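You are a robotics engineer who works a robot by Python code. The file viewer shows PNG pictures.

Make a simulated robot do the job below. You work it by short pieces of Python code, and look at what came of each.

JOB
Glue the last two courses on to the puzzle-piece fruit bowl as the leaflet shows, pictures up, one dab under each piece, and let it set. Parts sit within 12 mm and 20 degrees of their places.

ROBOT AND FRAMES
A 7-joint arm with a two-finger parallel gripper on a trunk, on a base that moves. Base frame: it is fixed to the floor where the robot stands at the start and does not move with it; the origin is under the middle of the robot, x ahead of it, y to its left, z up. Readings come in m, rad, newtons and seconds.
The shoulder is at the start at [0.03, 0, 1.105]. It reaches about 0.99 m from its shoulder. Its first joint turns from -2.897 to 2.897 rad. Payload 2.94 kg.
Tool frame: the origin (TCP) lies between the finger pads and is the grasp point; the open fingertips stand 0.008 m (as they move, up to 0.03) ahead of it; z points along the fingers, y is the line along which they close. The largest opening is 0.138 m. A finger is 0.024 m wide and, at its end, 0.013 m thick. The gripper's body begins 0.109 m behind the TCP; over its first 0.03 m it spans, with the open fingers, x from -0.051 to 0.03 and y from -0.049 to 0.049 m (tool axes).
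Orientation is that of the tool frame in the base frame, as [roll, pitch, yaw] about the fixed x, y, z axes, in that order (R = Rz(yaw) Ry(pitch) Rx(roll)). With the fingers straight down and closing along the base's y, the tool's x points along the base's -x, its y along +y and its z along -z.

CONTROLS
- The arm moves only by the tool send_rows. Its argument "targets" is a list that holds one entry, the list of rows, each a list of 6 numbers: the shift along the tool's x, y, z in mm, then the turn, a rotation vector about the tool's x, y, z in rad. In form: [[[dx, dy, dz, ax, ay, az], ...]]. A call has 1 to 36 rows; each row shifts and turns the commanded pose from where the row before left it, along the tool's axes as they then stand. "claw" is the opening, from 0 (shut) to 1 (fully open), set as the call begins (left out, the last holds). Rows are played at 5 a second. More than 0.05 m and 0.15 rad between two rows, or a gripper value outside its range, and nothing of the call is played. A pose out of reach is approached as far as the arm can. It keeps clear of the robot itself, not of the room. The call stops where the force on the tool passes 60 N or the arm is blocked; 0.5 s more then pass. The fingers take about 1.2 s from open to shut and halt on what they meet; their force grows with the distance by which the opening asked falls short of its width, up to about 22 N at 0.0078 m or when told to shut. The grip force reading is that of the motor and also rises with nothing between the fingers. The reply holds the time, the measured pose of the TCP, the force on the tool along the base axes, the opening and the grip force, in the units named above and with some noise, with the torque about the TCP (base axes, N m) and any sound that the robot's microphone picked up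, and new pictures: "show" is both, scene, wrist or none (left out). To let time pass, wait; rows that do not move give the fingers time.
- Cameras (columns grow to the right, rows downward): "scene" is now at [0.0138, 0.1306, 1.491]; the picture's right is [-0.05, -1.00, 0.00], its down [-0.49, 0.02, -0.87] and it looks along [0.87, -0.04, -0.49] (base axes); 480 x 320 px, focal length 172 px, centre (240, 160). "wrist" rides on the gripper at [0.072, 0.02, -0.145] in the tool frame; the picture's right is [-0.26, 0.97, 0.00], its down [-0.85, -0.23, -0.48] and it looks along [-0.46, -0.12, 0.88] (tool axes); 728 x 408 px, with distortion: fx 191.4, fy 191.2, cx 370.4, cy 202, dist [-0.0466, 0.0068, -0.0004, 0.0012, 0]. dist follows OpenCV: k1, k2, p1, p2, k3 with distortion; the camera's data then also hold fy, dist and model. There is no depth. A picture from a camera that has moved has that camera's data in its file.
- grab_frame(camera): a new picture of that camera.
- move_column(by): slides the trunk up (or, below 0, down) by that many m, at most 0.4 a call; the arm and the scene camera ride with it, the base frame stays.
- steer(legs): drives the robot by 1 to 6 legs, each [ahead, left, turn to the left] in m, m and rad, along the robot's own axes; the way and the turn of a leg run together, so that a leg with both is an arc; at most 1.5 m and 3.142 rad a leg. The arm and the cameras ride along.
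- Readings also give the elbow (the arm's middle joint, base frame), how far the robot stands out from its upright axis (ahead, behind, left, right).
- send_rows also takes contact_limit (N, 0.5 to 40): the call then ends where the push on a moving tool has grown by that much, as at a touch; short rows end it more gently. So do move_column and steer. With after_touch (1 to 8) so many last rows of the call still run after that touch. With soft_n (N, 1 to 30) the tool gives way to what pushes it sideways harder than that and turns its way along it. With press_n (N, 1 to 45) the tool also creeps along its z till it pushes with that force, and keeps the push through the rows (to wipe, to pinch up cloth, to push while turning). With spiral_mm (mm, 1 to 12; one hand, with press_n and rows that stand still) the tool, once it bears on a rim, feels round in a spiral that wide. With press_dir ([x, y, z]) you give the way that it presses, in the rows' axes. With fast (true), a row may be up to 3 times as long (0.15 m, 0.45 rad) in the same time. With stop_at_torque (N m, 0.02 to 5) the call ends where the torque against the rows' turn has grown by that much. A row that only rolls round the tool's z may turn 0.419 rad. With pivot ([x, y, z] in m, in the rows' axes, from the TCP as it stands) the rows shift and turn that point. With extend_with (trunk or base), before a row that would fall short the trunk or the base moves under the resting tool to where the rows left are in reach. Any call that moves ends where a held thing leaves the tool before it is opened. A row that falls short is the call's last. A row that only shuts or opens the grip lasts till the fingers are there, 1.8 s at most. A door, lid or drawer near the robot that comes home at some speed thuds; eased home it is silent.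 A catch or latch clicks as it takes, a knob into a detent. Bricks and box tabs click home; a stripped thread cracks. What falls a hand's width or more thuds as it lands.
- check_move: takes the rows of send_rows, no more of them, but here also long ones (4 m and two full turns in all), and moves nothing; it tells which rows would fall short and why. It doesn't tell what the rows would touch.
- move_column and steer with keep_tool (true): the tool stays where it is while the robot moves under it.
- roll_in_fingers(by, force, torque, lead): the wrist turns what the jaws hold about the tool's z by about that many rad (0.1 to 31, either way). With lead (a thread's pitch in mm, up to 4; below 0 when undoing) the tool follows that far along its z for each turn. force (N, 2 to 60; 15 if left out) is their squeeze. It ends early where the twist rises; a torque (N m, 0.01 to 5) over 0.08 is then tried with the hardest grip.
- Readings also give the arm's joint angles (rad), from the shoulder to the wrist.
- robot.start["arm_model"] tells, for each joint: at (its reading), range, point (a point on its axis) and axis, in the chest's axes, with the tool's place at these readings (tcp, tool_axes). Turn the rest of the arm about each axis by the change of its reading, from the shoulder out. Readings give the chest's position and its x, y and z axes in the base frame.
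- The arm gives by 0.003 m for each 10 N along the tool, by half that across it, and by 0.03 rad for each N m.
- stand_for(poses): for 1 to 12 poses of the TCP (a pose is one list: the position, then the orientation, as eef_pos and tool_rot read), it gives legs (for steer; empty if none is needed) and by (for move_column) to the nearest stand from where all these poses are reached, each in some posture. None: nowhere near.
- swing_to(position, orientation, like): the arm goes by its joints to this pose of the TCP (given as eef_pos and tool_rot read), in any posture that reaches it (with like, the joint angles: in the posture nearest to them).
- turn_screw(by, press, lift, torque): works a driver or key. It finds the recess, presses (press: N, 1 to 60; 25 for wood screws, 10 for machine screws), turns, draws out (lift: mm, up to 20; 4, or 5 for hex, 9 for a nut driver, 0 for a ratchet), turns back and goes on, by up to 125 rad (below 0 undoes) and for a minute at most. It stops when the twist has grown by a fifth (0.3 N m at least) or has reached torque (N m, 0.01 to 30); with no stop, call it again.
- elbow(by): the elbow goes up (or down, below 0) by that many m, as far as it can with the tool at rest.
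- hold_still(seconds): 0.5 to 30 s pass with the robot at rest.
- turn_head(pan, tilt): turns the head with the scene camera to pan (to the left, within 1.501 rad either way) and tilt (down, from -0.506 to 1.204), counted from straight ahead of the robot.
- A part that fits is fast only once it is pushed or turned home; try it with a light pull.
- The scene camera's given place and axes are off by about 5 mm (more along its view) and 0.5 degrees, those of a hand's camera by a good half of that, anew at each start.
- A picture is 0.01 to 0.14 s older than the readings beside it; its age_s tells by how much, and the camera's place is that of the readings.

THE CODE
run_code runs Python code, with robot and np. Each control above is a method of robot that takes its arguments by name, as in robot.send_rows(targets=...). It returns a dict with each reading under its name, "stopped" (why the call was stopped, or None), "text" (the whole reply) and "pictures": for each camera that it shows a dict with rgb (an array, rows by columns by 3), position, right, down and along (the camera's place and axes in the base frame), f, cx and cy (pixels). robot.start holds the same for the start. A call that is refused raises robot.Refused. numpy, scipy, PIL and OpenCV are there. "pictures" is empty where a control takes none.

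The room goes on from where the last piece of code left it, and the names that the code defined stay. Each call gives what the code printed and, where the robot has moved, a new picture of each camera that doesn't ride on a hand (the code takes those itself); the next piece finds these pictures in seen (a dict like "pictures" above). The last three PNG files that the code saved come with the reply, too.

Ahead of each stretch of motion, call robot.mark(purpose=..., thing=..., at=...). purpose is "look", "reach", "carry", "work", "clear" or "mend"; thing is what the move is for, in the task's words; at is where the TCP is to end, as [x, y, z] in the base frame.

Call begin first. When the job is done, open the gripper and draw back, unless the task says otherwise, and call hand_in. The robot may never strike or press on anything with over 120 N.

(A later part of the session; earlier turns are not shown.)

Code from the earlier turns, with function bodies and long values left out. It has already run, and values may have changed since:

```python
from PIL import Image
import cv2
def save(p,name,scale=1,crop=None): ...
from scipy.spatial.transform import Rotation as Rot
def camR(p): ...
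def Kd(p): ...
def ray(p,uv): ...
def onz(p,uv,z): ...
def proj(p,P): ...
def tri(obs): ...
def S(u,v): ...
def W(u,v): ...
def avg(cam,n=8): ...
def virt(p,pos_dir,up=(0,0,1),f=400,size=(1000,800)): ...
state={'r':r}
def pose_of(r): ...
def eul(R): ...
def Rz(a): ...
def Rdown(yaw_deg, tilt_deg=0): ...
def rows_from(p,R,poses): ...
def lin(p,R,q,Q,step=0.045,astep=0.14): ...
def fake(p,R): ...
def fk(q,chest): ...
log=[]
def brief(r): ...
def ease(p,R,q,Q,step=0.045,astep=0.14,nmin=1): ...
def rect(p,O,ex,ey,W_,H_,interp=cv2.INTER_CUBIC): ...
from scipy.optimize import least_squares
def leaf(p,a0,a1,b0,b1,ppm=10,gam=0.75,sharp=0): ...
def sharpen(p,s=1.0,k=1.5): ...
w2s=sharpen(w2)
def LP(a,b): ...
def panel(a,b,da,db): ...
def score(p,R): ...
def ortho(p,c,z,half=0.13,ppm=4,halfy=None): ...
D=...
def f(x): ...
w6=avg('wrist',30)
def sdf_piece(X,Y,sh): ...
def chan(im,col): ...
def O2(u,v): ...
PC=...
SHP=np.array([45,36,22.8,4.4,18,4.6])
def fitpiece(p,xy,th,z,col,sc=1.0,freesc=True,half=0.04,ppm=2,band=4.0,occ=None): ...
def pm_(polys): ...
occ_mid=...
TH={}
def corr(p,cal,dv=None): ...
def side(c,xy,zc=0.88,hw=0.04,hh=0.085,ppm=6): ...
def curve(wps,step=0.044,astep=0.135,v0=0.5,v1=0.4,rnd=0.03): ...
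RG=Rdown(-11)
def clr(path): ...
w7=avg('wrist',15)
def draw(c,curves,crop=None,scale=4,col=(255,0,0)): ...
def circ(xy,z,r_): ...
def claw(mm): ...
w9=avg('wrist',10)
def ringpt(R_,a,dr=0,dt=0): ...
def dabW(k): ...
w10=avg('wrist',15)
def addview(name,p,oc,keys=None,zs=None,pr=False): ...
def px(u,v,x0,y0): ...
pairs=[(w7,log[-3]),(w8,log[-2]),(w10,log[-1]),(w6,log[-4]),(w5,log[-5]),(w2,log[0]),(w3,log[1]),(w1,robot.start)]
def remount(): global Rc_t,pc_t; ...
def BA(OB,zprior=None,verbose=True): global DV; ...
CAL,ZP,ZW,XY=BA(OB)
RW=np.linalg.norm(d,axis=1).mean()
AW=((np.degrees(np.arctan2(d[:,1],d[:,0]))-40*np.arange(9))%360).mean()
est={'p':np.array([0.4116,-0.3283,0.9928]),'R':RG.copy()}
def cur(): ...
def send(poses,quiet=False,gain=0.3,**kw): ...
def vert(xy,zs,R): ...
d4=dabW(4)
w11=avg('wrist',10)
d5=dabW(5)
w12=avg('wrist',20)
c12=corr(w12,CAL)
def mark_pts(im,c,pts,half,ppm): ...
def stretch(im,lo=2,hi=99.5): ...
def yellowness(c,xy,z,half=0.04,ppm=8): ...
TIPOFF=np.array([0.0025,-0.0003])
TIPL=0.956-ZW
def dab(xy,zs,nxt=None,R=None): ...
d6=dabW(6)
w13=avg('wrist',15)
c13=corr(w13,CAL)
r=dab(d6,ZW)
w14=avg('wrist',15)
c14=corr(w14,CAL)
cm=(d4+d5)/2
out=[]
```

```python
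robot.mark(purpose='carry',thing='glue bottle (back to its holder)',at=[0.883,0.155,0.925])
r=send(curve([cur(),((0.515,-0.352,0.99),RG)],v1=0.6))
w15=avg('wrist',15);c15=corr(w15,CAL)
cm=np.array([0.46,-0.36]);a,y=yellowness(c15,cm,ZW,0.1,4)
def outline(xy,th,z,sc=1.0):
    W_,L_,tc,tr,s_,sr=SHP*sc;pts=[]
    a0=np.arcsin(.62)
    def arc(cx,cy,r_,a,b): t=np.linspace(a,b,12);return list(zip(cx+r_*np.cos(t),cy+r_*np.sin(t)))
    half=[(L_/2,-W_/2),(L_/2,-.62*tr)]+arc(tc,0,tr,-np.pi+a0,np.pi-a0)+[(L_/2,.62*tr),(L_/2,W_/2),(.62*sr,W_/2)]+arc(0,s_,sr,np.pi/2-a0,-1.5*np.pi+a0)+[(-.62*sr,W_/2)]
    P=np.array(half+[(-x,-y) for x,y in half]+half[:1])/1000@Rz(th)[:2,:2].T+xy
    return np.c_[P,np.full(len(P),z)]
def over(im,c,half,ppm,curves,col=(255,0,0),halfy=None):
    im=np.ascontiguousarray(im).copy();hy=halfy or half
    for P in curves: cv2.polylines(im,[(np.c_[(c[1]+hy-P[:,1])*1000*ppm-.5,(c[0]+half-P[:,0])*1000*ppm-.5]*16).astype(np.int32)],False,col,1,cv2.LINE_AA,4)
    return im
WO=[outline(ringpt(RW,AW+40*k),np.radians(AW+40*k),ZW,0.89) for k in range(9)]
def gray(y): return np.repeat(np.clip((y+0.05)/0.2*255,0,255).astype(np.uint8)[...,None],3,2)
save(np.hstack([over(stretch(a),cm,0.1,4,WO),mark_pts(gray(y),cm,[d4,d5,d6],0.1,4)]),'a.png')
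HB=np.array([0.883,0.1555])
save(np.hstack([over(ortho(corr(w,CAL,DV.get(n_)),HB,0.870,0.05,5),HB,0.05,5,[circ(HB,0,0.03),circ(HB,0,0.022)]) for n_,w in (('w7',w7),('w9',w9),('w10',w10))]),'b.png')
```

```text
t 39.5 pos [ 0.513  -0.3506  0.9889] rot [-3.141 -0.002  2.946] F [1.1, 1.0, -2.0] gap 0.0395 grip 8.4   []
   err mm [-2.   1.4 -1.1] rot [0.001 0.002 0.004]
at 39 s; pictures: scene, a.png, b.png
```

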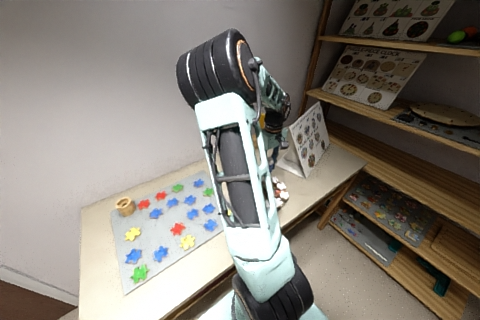

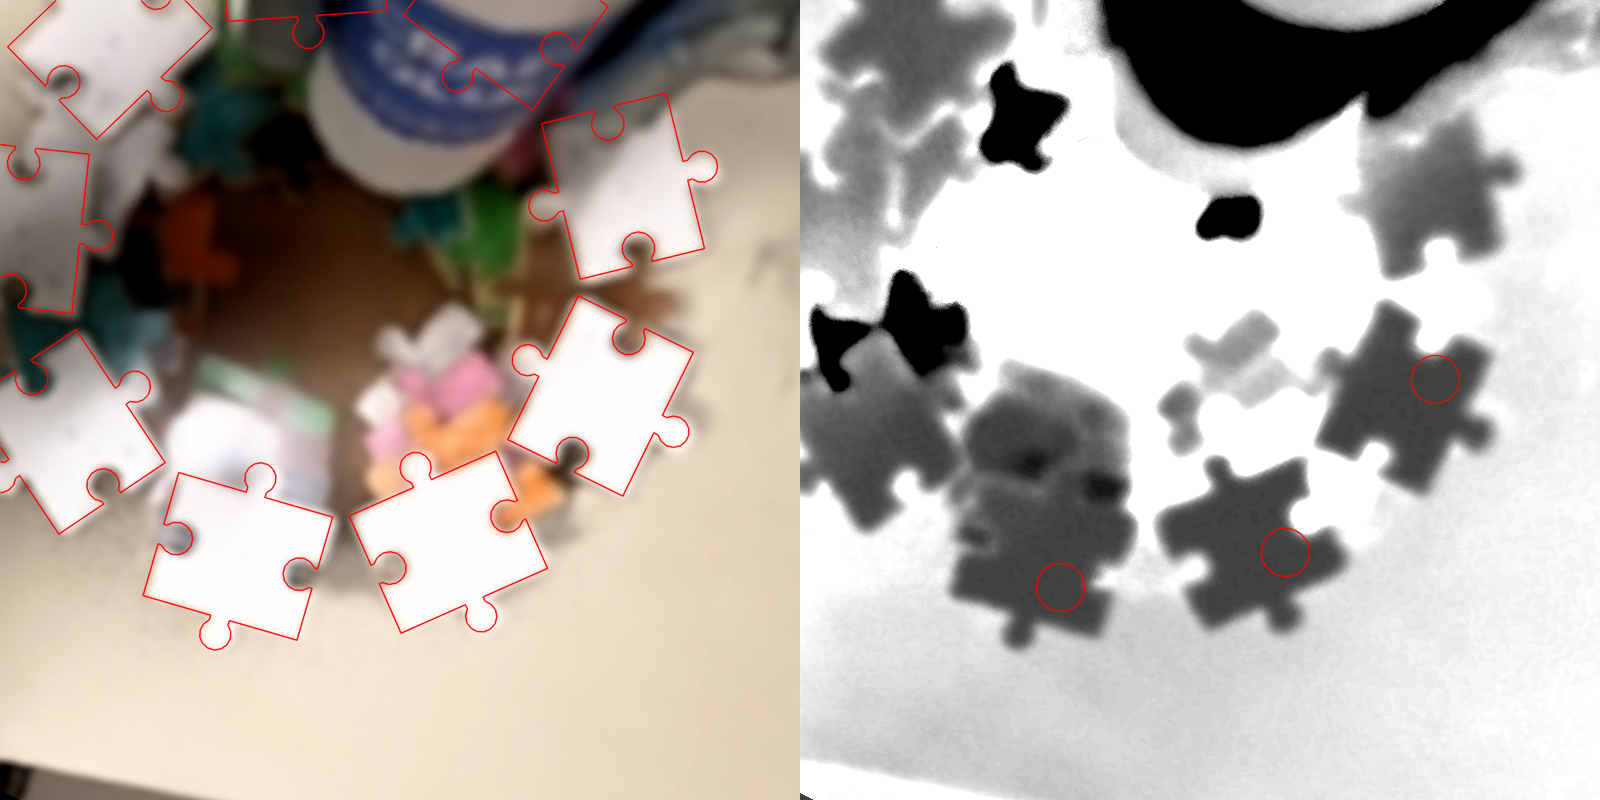

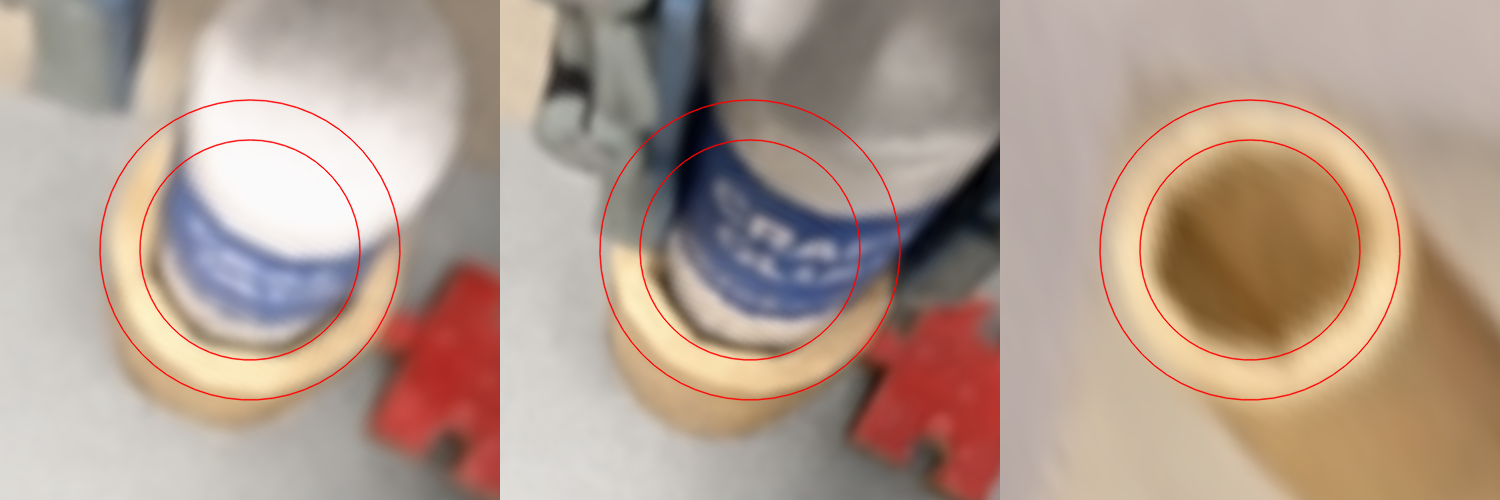

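```python
save(np.hstack([np.array(Image.fromarray(w['rgb']).crop((335,145,405,245)).resize((420,600),Image.BICUBIC)) for w in (w10,w12,w14,w15)]),'a.png')
HB=np.array([0.8843,0.1547]);BOFF=np.array([0.0018,0.0])
hp=HB-BOFF
path=curve([cur(),(np.r_[0.60,-0.24,1.01],RG),(np.r_[hp-[0.025,0.03],1.01],RG),(np.r_[hp,0.985],RG)],v0=0.6)
r=send(path)
w16=avg('wrist',10);c16=corr(w16,CAL)
p,_=cur()
save(over(ortho(c16,HB,0.870,0.05,8),HB,0.05,8,[circ(HB,0,0.03),circ(HB,0,0.022)]),'b.png')
addview('w16',w16,occ_mid,pr=True)
```

```text
t 43.2 pos [0.8812 0.1547 0.9856] rot [ 3.138 -0.001  2.951] F [0.0, -0.9, -1.7] gap 0.0395 grip 8.6   []
   err mm [-1.3  0.   0.6] rot [-0.004  0.001 -0.001]
w16 b2 [-0.2  1.9] 0.1 sc 1.038 bl 1.8 rms 0.20
w16 b3 [-0.2  1.7] 81.3 sc 1.038 bl 1.8 rms 0.16
w16 b4 [-0.2  1.6] 16.2 sc 1.031 bl 2.1 rms 0.16
w16 b5 [-0.3  1.5] 72.0 sc 1.027 bl 2.0 rms 0.14
w16 r1 [-0.2  2. ] 111.2 sc 1.035 bl 1.8 rms 0.11
w16 r2 [0.  1.1] 60.5 sc 1.028 bl 2.3 rms 0.14
w16 r3 [-0.2  1.5] 62.9 sc 1.024 bl 2.3 rms 0.14
w16 g1 [-0.3  1.9] 33.9 sc 1.026 bl 2.3 rms 0.16
w16 g2 [-0.6  1.6] 79.0 sc 1.025 bl 2.5 rms 0.15
w16 b7 [-0.5  2. ] 78.1 sc 1.028 bl 2.3 rms 0.17
at 43 s; pictures: scene, a.png, b.png
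```

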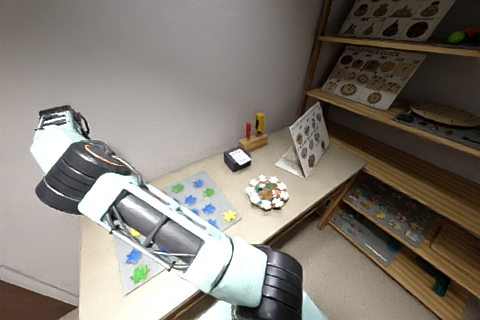

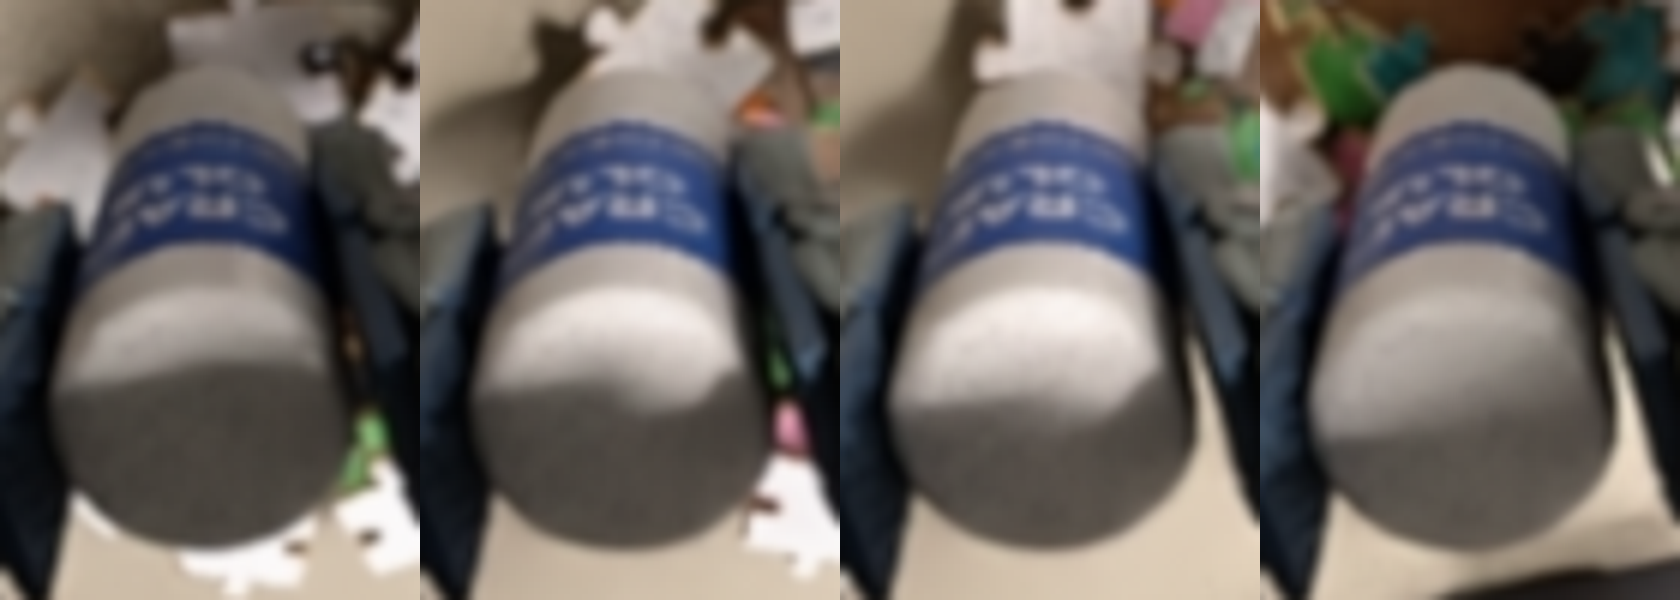

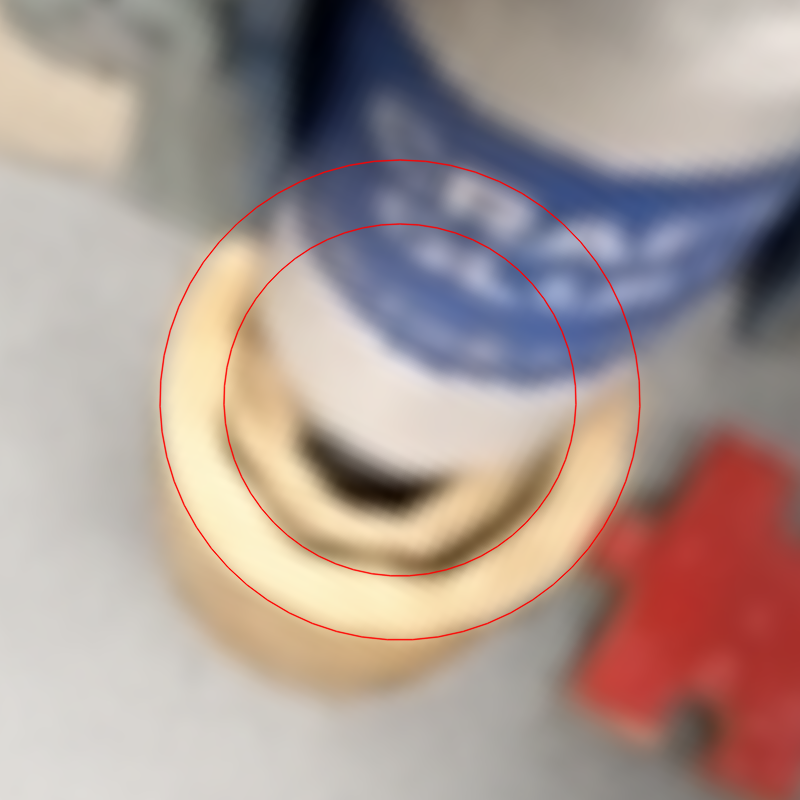

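```python
def toolof(c):
    ct=corr(fake(np.zeros(3),np.eye(3)),CAL);R=camR(c)@camR(ct).T;return c['position']-R@ct['position'],R
pt,Rt=toolof(c16);rel=Rt.T@(np.r_[HB+[0.0005,0],0.870]-pt);print(pt,'holder in tool frame',rel)
p,R=cur();aim=(p+RG@np.r_[rel[:2],0])[:2]-BOFF;print(aim)
r=send([(np.r_[aim,0.972],RG),(np.r_[aim,0.948],RG)])
r=send(vert(aim,[0.943,0.938,0.933,0.929,0.9265,0.925],RG),contact_limit=4);print(r['text'])
```

```text
[0.882  0.1554 0.9861] holder in tool frame [-0.003  -0.0006  0.1161]
[0.8832 0.1535]
t 44.0 pos [0.8826 0.1555 0.9488] rot [ 3.138 -0.001  2.951] F [0.9, 0.3, -0.7] gap 0.0395 grip 8.9   []
   err mm [-0.6  2.   0.8] rot [-0.004  0.001 -0.001]
t 45.6 pos [0.8835 0.1536 0.9258] rot [3.14  0.    2.953] F [0.2, 0.6, -1.2] gap 0.0395 grip 8.2   []
   err mm [0.3 0.1 0.8] rot [-0.002  0.    -0.003]
time_s: 45.6
eef_pos: [0.8835, 0.1536, 0.9258]
tool_rot: [3.14, 0.0, 2.953]
ft_force: [0.2, 0.6, -1.2]
moment: [-0.02, 0.0, -0.01]
finger_gap: 0.0395
grip_force: 8.2
joint angles: [-0.681, 1.052, -0.688, 0.949, 0.611, 1.309, 0.117]
elbow: [0.5388, 0.1575, 1.2592]
joints allow a turn about the tool's z of: [2.967, -3.491]
trunk travel left (down, up): [-0.325, 0.129]
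robot x, y, heading: [0.2104, 0.0289, -0.185]
stands out: [0.689, 0.283, 0.296, 0.283]
chest position: [0.2103, 0.0296, 1.1058]
chest axes: [[0.9821, -0.1886, -0.0002], [0.1886, 0.9821, -0.0001], [0.0002, 0.0001, 1.0]]
head pan, tilt: [-0.599, 0.7]
at 46 s; pictures: scene
```

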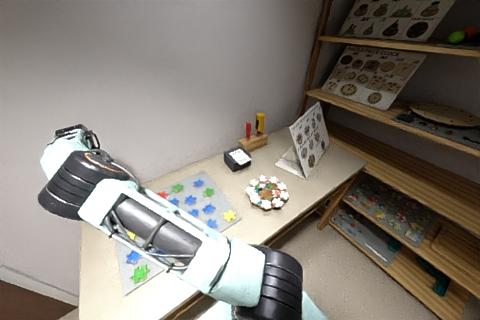

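```python
GRASP=np.array([0.8835,0.1540,0.925])
c6=corr(w6,CAL,DV['w6'])
ims=[]
for k in ('b6','r2'):
    o=fitpiece(c6,XY[k],TH[k],ZP,PC[k][0],sc=1.02,occ=occ_mid);print(k,o)
    uv=proj(c6,np.r_[o['xy'],ZP]);cr=(int(uv[0])-60,max(0,int(uv[1])-55),int(uv[0])+60,max(0,int(uv[1])-55)+110)
    ims.append(draw(c6,[outline(o['xy'],o['th'],z,o['sc']) for z in (ZP,ZP-0.007)],cr,6))
save(np.hstack(ims),'a.png')
def fingerpts(xy,th,gap):
    P=np.array([(x,s*y) for x in np.linspace(-12,12,7) for y in np.linspace(gap/2,gap/2+13,4) for s in(-1,1)])/1000
    return P@Rz(th)[:2,:2].T+xy
def dist_to(P,xy,th,sc=1.02):
    q=(P-xy)@Rz(th)[:2,:2]*1000;return sdf_piece(q[:,0],q[:,1],SHP*sc).min()
for k in PC:
    P=fingerpts(XY[k],TH[k],56);d=sorted((round(dist_to(P,XY[j],TH[j]),1),j) for j in PC if j!=k)[0];print(k,d,end='; ')
RB,AB,RT,AT=0.0856,AW+8.84,0.096,AW+14.85
for R_,gap in((RB,46),(RB,50),(RB,54),(RT,54)):
    print('\nring',R_,gap,dist_to(fingerpts(ringpt(R_,0),0,gap),ringpt(R_,40),np.radians(40)),end='')
```

```text
b6 {'xy': array([0.7821, 0.0747]), 'th': np.float64(0.6928707835822676), 'blur': np.float64(0.9083503333413342), 'sc': np.float64(1.0332476651946367), 'rms': np.float64(0.30093426683786134), 'z': np.float64(0.8152781608886772), 'vis': np.float64(1.0)}
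r2 {'xy': array([0.8657, 0.0929]), 'th': np.float64(1.061519312760776), 'blur': np.float64(1.36189415674153), 'sc': np.float64(1.0512080310633762), 'rms': np.float64(0.10213987137259581), 'z': np.float64(0.8152781608886772), 'vis': np.float64(1.0)}
b1 (np.float64(16.4), 'b2'); b2 (np.float64(8.8), 'b3'); b3 (np.float64(7.0), 'b4'); b4 (np.float64(22.9), 'b3'); b5 (np.float64(15.2), 'r3'); b6 (np.float64(16.4), 'b5'); r1 (np.float64(10.3), 'y2'); r2 (np.float64(22.6), 'b6'); r3 (np.float64(18.2), 'b5'); g1 (np.float64(26.8), 'b2'); g2 (np.float64(21.2), 'b5'); y1 (np.float64(36.4), 'b2'); y2 (np.float64(6.1), 'r1'); y3 (np.float64(26.0), 'b9'); b7 (np.float64(12.7), 'g1'); b8 (np.float64(35.4), 'b9'); b9 (np.float64(10.0), 'g3'); g3 (np.float64(0.7), 'b9'); 
ring 0.0856 46 -1.5395892891681937
ring 0.0856 50 -1.430994845409689
ring 0.0856 54 -1.8079368039739707
ring 0.096 54 0.40238148891021197
at 46 s; pictures: a.png
```

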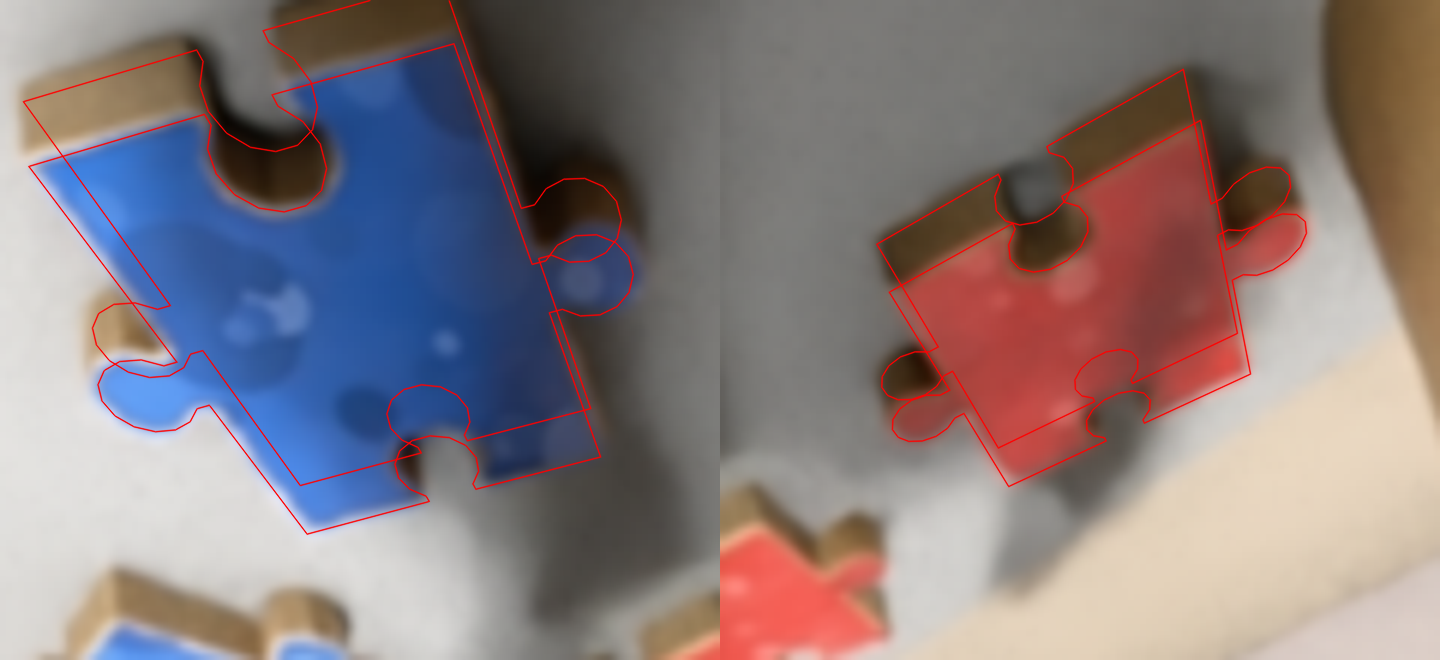

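```python
def fl_(x,t=8.0,ret=False):
    el,aw,ab,at,Rb,Rt,lift,dd=x[:8];out=[]
    for i,(k,d) in enumerate(D.items()):
        s,x0,y0=x[8+3*i:11+3*i]
        for key,(R,a,z) in dict(w=(77.1,aw,0),b=(Rb,ab,t),B=(Rb,ab,t+lift),t=(Rt,at,2*t),T=(Rt,at,2*t+lift)).items():
            for j,uv in d.get(key,{}).items():
                ph=np.radians(a+40*j);out+=[x0-s*R*np.sin(ph)-uv[0],y0-s*(R*np.cos(ph)*np.sin(np.radians(el))+z*np.cos(np.radians(el)))-uv[1]]
        out+=[(x0-d['d'][0])*.5,y0+s*dd-d['d'][1]]
    return np.array(out)
sol=least_squares(fl_,[40,-10,0,5,86,94,35,80]+sum([[3,d['d'][0],400] for d in D.values()],[]));xl=sol.x;print(xl[:8],np.sqrt(np.mean(sol.fun**2)))
def lo(i,R_,a,z,j,sc,dx=0):
    el=np.radians(xl[0]);s,x0,y0=xl[8+3*i:11+3*i];ph=np.radians(a+40*j)
    P=outline(np.array([np.cos(ph),np.sin(ph)])*R_/1000,ph,0,sc)*1000
    return np.c_[x0-s*P[:,1]-dx,y0-s*(P[:,0]*np.sin(el)+z*np.cos(el))]
def pl_(im,cs):
    im=np.ascontiguousarray(im)
    for c_ in cs: cv2.polylines(im,[(c_*16).astype(np.int32)],False,(255,0,255),1,cv2.LINE_AA,4)
    return im
i1=pl_(leaf(w2s,0,0.25,0.655,1,8),[lo(0,77.1,xl[1],0,j,0.9) for j in range(9)])
i5=pl_(leaf(w2s,0,0.25,0.32,0.665,8),[lo(4,xl[4],xl[2],8,j,1.04) for j in range(9)])
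save(np.hstack([i1,i5[:i1.shape[0]]]),'a.png')
save(pl_(leaf(w2s,0.08,0.42,0,0.31,10),[lo(6,xl[5],xl[3],16,j,1.04) for j in range(9)]),'b.png')
```

```text
[41.5878 -8.8033 -0.0273  6.0754 86.0079 97.6613 39.1289 77.7302] 2.9029447877411916
at 46 s; pictures: a.png, b.png
```

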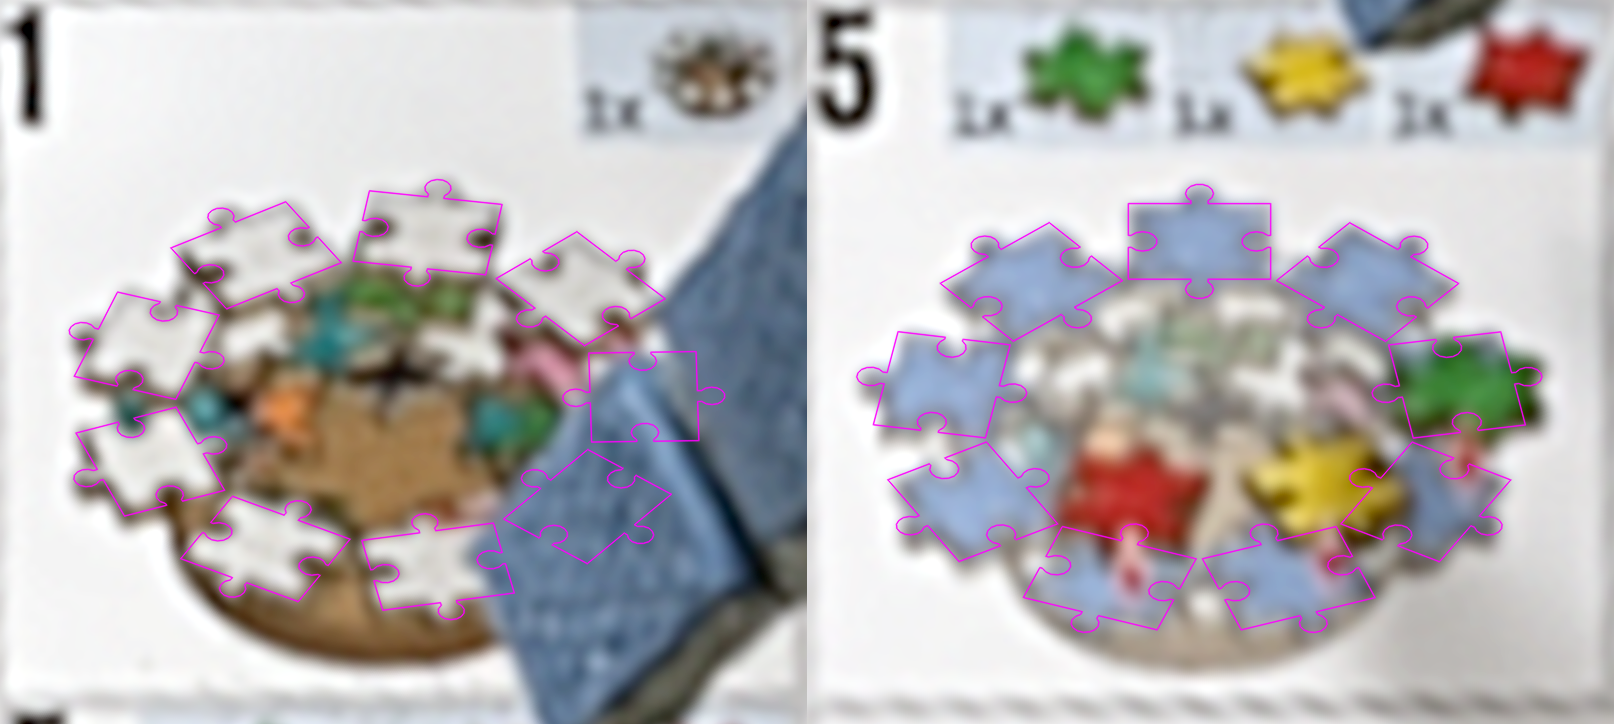

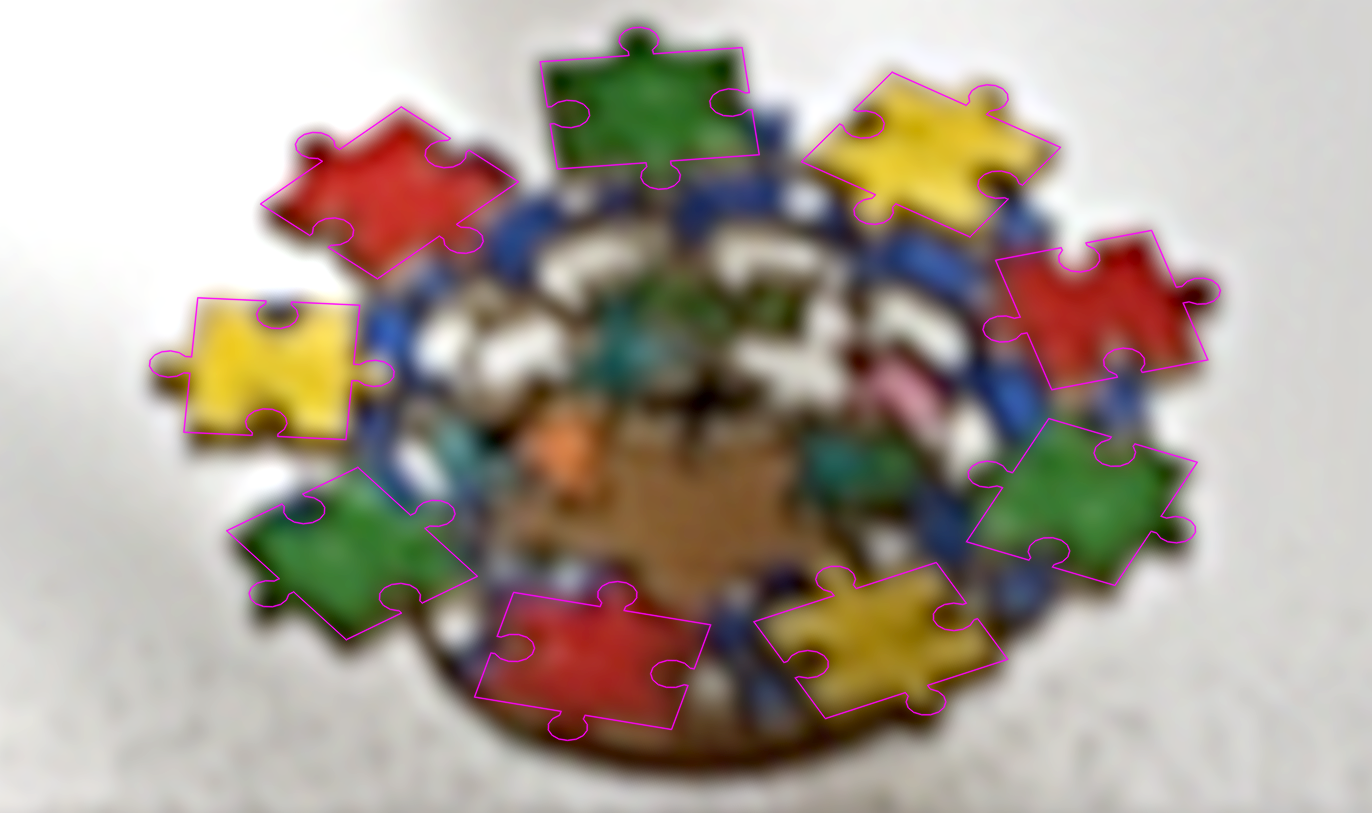

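```python
RB,AB,RT,AT=0.088,AW+8.8,0.0985,AW+14.9
TK=0.008;ZG=0.8385;OFF=0.012;GB=np.array([0.8848,0.154])
def hv(a): return np.array([np.cos(np.radians(a)),np.sin(np.radians(a))])
def wrap(a): return (a+180)%360-180
def plan(name,k,top,hp,hq):
    ang=(AT if top else AB)+40*k
    th=np.degrees(TH[name]);hp=th+180*round((hp-th)/180);hq=ang+180*round((hq-ang)/180)
    sg=1 if abs(wrap(hq-ang))<1 else -1
    c_=ringpt(RT if top else RB,ang)
    return dict(name=name,k=k,top=top,hp=hp,hq=hq,sg=sg,ang=ang,c=c_,pick=XY[name]+sg*OFF*hv(hp),zs=ZW+(TK if top else 0),col=PC[name][0],tilt=0)
J=[plan('b6',4,0,40,-7),plan('b4',5,0,16,33),plan('b3',6,0,-99,-107),plan('b5',7,0,-108,-67),plan('b1',8,0,-81,-27),plan('b2',0,0,0,13),plan('b9',1,0,41,53),plan('b7',2,0,-102,-87),plan('b8',3,0,-89,-47)]
left=set(PC)
for j in J:
    left.discard(j['name']);P=fingerpts(j['pick'],np.radians(j['hp']),56)
    print(j['name'],round(j['hp']),round(j['hq']),j['sg'],sorted((round(dist_to(P,XY[i],TH[i],1.04),1),i) for i in left)[0],'bottle',clr([(np.r_[j['pick'],ZG],Rdown(j['hp']))]))
print('ring',[dist_to(fingerpts(ringpt(RB+OFF,0),0,g_),ringpt(RB,40),np.radians(40),1.04) for g_ in(47,51,53)])
def grip(mm,n=1):
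    r=robot.send_rows(targets=[[[0,0,0,0,0,0]]*n],claw=claw(mm));state['r']=r;log.append(r)
    pm,Rm=pose_of(r);est['p']=est['p']+0.25*(pm-est['p'])
    print('  grip: t',r['time_s'],'gap',r['finger_gap'],'N',r['grip_force'],'F',r['ft_force'],'pos',r['eef_pos'],[l for l in r['text'].split('\n') if 'sound' in l or 'heard' in l or 'thud' in l]);return r
j=J[0];Rp=Rdown(j['hp'])
robot.mark(purpose='clear',thing='glue bottle',at=[*GRASP[:2],0.997])
grip(56)
p,R=cur()
path=curve([(p,R),(np.r_[p[:2],0.965],RG),(np.r_[p[:2],0.99],RG),(np.r_[p[:2]+[-0.035,-0.025],1.005],Rdown(0)),(np.r_[j['pick']+[0.003,0.002],0.95],Rdown(j['hp']-8)),(np.r_[j['pick'],ZG+0.024],Rp)],v0=0.6)
print(clr(path),robot.check_move(targets=[rows_from(p,R,path)])['text'])
```

```text
b6 40 -7 -1 (np.float64(4.9), 'b5') bottle [0.0665]
b4 17 33 -1 (np.float64(11.6), 'b3') bottle [0.1744]
b3 -99 -107 1 (np.float64(22.7), 'b2') bottle [0.1589]
b5 -108 -67 1 (np.float64(13.6), 'g2') bottle [0.0646]
b1 -81 -27 1 (np.float64(5.4), 'b2') bottle [0.2749]
b2 -1 13 1 (np.float64(25.7), 'g1') bottle [0.2412]
b9 41 53 1 (np.float64(16.4), 'y3') bottle [0.1084]
b7 -102 -87 -1 (np.float64(18.4), 'g1') bottle [0.1824]
b8 -89 -47 -1 (np.float64(28.6), 'g3') bottle [0.1867]
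ring [np.float64(5.204687478572826), np.float64(3.672598592334868), np.float64(2.9065541492158857)]
  grip: t 46.4 gap 0.0551 N 0.1 F [-0.3, 0.7, 0.6] pos [0.8835, 0.1536, 0.9259] []
[0.0097 0.0114 0.0195 0.025  0.0422 0.0663 0.0892 0.1035 0.0972 0.0738 0.0685] every row is in reach
at 46 s; pictures: scene
```

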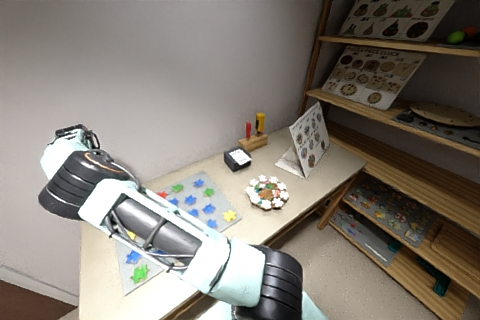

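```python
robot.mark(purpose='reach',thing='blue puzzle piece',at=[*j['pick'],ZG])
r=send(path)
w17=avg('wrist',10);c17=corr(w17,CAL);pairs.append((w17,r))
addview('w17',w17,occ_mid,pr=True)
pt,Rt=toolof(c17);print('tool by camera',pt,'aim',j['pick'])
def fbox(p,R,gap,z):
    return [np.array([np.r_[(p+R@np.array([x,s*y,0]))[:2],z] for x,y in((-.012,gap/2),(.012,gap/2),(.012,gap/2+.013),(-.012,gap/2+.013),(-.012,gap/2))]) for s in(-1,1)]
save(over(ortho(c17,XY['b6'],ZP,0.07,6),XY['b6'],0.07,6,[outline(XY['b6'],TH['b6'],ZP,1.04)]+fbox(pt,Rt,0.056,ZP)),'a.png');save(w17,'b.png',2)
```

```text
t 49.1 pos [0.7725 0.0676 0.8622] rot [-3.141  0.001 -2.44 ] F [-0.2, -0.1, 0.5] gap 0.0551 grip 0.0   []
   err mm [-0.4  0.  -0.3] rot [ 0.001 -0.001 -0.002]
w17 b4 [-0.3  2.6] 16.5 sc 1.037 bl 1.1 rms 0.17
w17 b5 [-0.3  2.8] 71.7 sc 1.040 bl 1.3 rms 0.12
w17 b6 [-0.2  1.8] 39.5 sc 1.030 bl 1.5 rms 0.13
w17 g2 [-0.4  2.4] 79.2 sc 1.031 bl 1.5 rms 0.14
w17 b8 [-0.8  1.7] 91.4 sc 1.038 bl 1.2 rms 0.22
w17 b9 [-0.3  1.4] 41.8 sc 1.034 bl 1.4 rms 0.19
w17 g3 [-0.1  1.6] 69.8 sc 1.036 bl 1.3 rms 0.16
tool by camera [0.7724 0.0697 0.8621] aim [0.7729 0.0676]
at 49 s; pictures: scene, a.png, b.png
```

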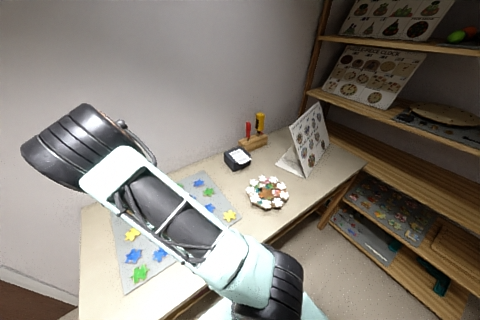

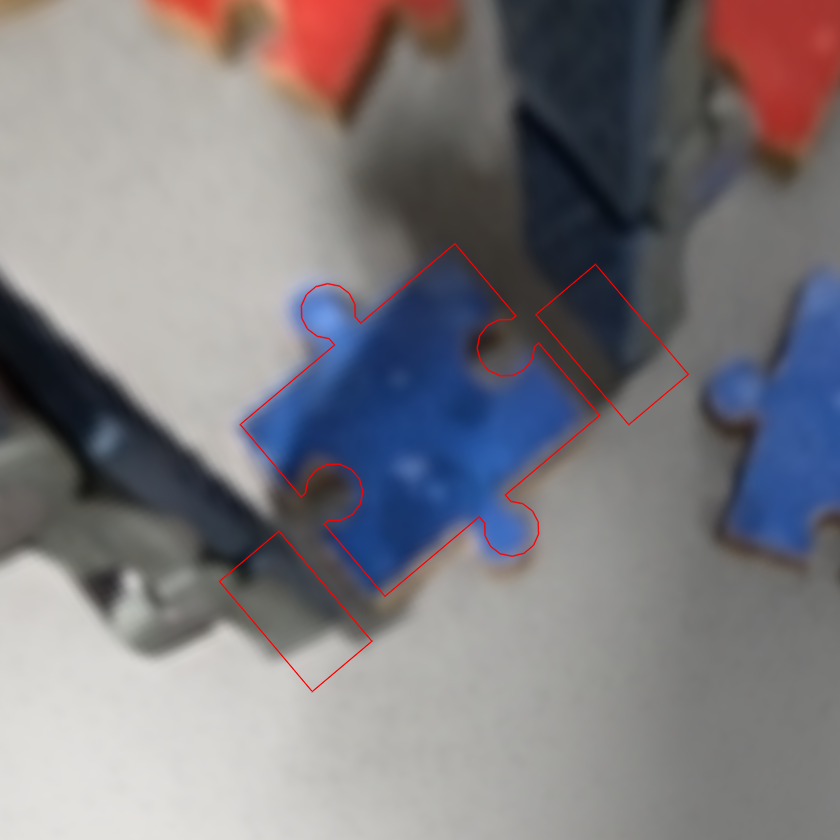

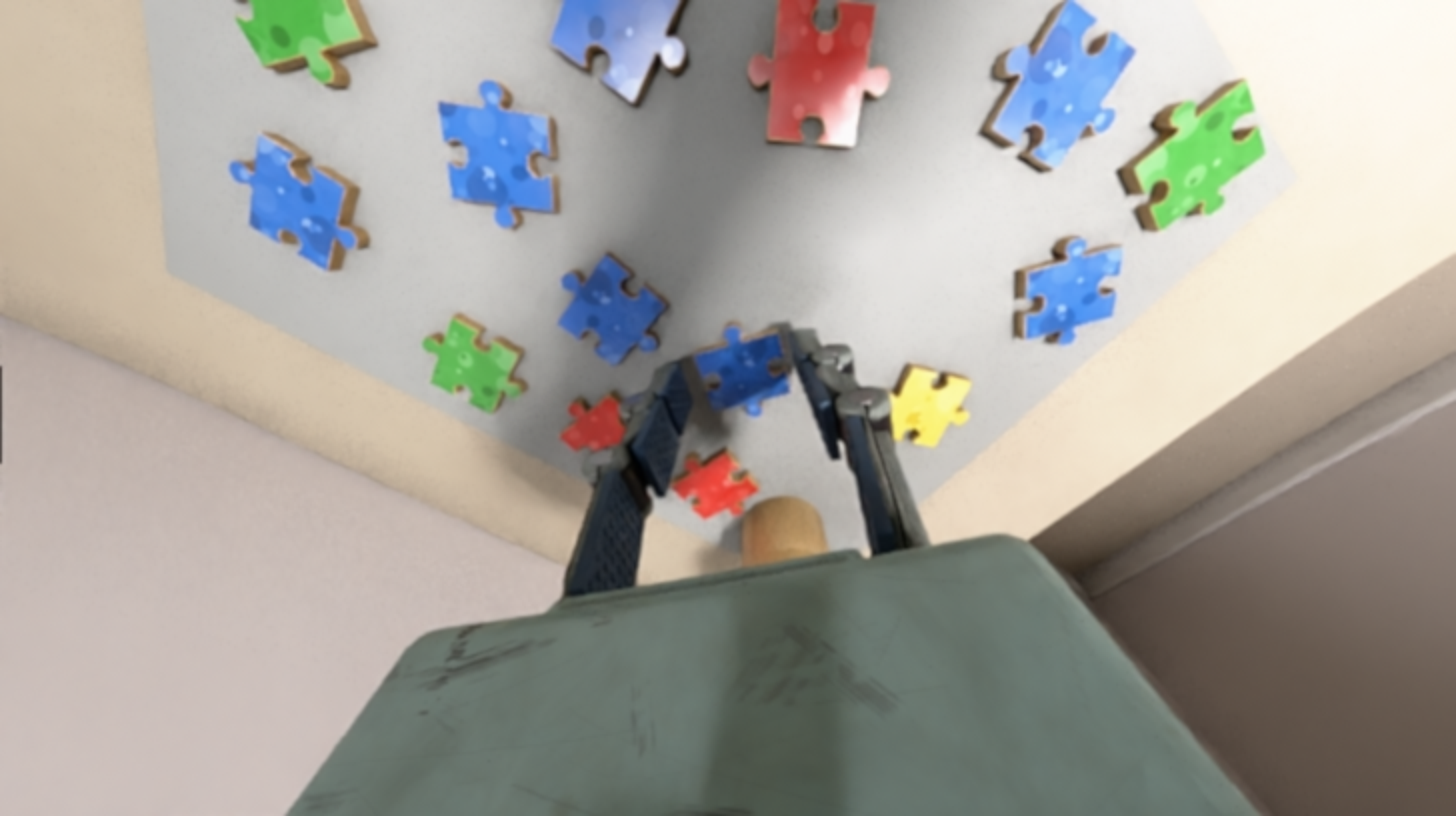

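```python
r=send([(np.r_[j['pick'],ZG+0.008],Rp),(np.r_[j['pick'],ZG],Rp)])
r=grip(41)
w18=avg('wrist',8);pairs.append((w18,r))
def toolcam(w):
    c=corr(fake(np.array([0,0,1.]),Rdown(0)),CAL);c['rgb']=w['rgb'];return c
occ_g=cv2.dilate(occ_mid,np.ones((3,11),np.uint8))
def inhand(w,j,dz=ZG-ZP,show=False):
    c=toolcam(w);xy=np.array([-j['sg']*OFF,0])
    o=fitpiece(c,xy,0.0,1-dz,j['col'],sc=1.035,freesc=False,occ=occ_g)
    print('  in hand mm',(o['xy']*1000).round(1),'deg %.1f rms %.2f vis %.2f'%(np.degrees(o['th']),o['rms'],o['vis']))
    o['im']=over(ortho(c,(0,0),1-dz,0.05,6),(0,0),0.05,6,[outline(o['xy'],o['th'],0,1.035)]);return o
o=inhand(w18,j);save(o['im'],'a.png')
```

```text
t 49.9 pos [0.7736 0.0665 0.839 ] rot [-3.139  0.001 -2.441] F [0.9, 0.3, 0.1] gap 0.0551 grip 0.2   []
   err mm [ 0.7 -1.1  0.5] rot [ 0.003 -0.001 -0.001]
  grip: t 50.4 gap 0.0477 N 15.1 F [-0.3, 1.1, 0.0] pos [0.7733, 0.0675, 0.8371] []
  in hand mm [12.3 -0.2] deg -0.1 rms 0.18 vis 0.69
at 50 s; pictures: scene, a.png
```

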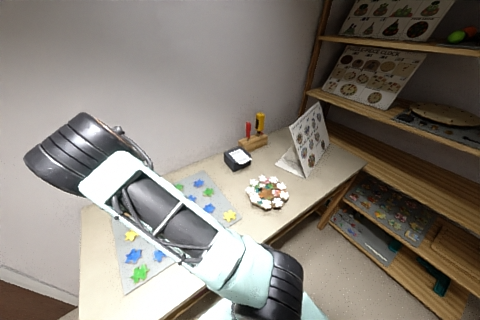

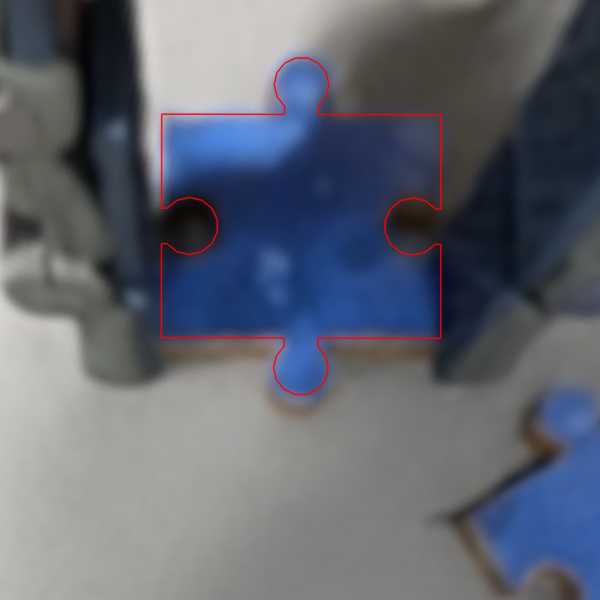

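```python
RB=0.0895
J=[plan(j['name'],j['k'],0,j['hp'],j['hq']) for j in J];j=J[0]
HANG=ZG-(ZP-TK)
def carry(j,o):
    Rq=Rdown(j['hq']-np.degrees(o['th']),j['tilt']);tq=j['c']-Rz(np.radians(j['hq']))[:2,:2]@o['xy'];zc=j['zs']+j.get('hang',HANG)
    j['tq']=tq;j['Rq']=Rq;j['zc']=zc
    robot.mark(purpose='carry',thing={'b':'blue','r':'red','g':'green','y':'yellow'}[j['col']]+' puzzle piece',at=[*tq,zc])
    p,R=cur();d=tq-p[:2];L=np.linalg.norm(d);u=d/L;zt=zc+0.04
    def Rm(t): return Rdown(j['hp']+(j['hq']-j['hp'])*t,j['tilt'])
    path=curve([(p,R),(p+[0,0,0.022],R),(np.r_[p[:2]+u*0.06,zt-0.02],Rm(0.06/L)),(np.r_[p[:2]+u*L*0.55,zt],Rm(0.55)),(np.r_[tq-u*0.025,zt-0.008],Rm(0.97)),(np.r_[tq,zc+0.012],Rq)])
    ck=robot.check_move(targets=[rows_from(p,R,path)])['text'];cl=clr(path).min()
    assert 'every row' in ck and cl>0.004,(ck,cl)
    return send(path)
r=carry(j,o)
w19=avg('wrist',15);c19=corr(w19,CAL);pairs.append((w19,r))
o=inhand(w19,j)
cm=np.array([0.46,-0.36]);a,y=yellowness(c19,cm,ZW,0.1,4)
save(np.hstack([over(stretch(a),cm,0.1,4,WO),mark_pts(gray(y),cm,[d4,d5,d6],0.1,4)]),'a.png');save(w19,'b.png',2)
```

```text
t 53.9 pos [ 0.3929 -0.3284  0.8956] rot [-3.138  0.003  3.013] F [0.1, 0.6, -0.4] gap 0.0477 grip 17.6   []
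   err mm [-1.2 -0.7  0.1] rot [ 0.004 -0.003  0.003]
  in hand mm [12.1 -0.5] deg -0.8 rms 0.21 vis 0.68
at 54 s; pictures: scene, a.png, b.png
```

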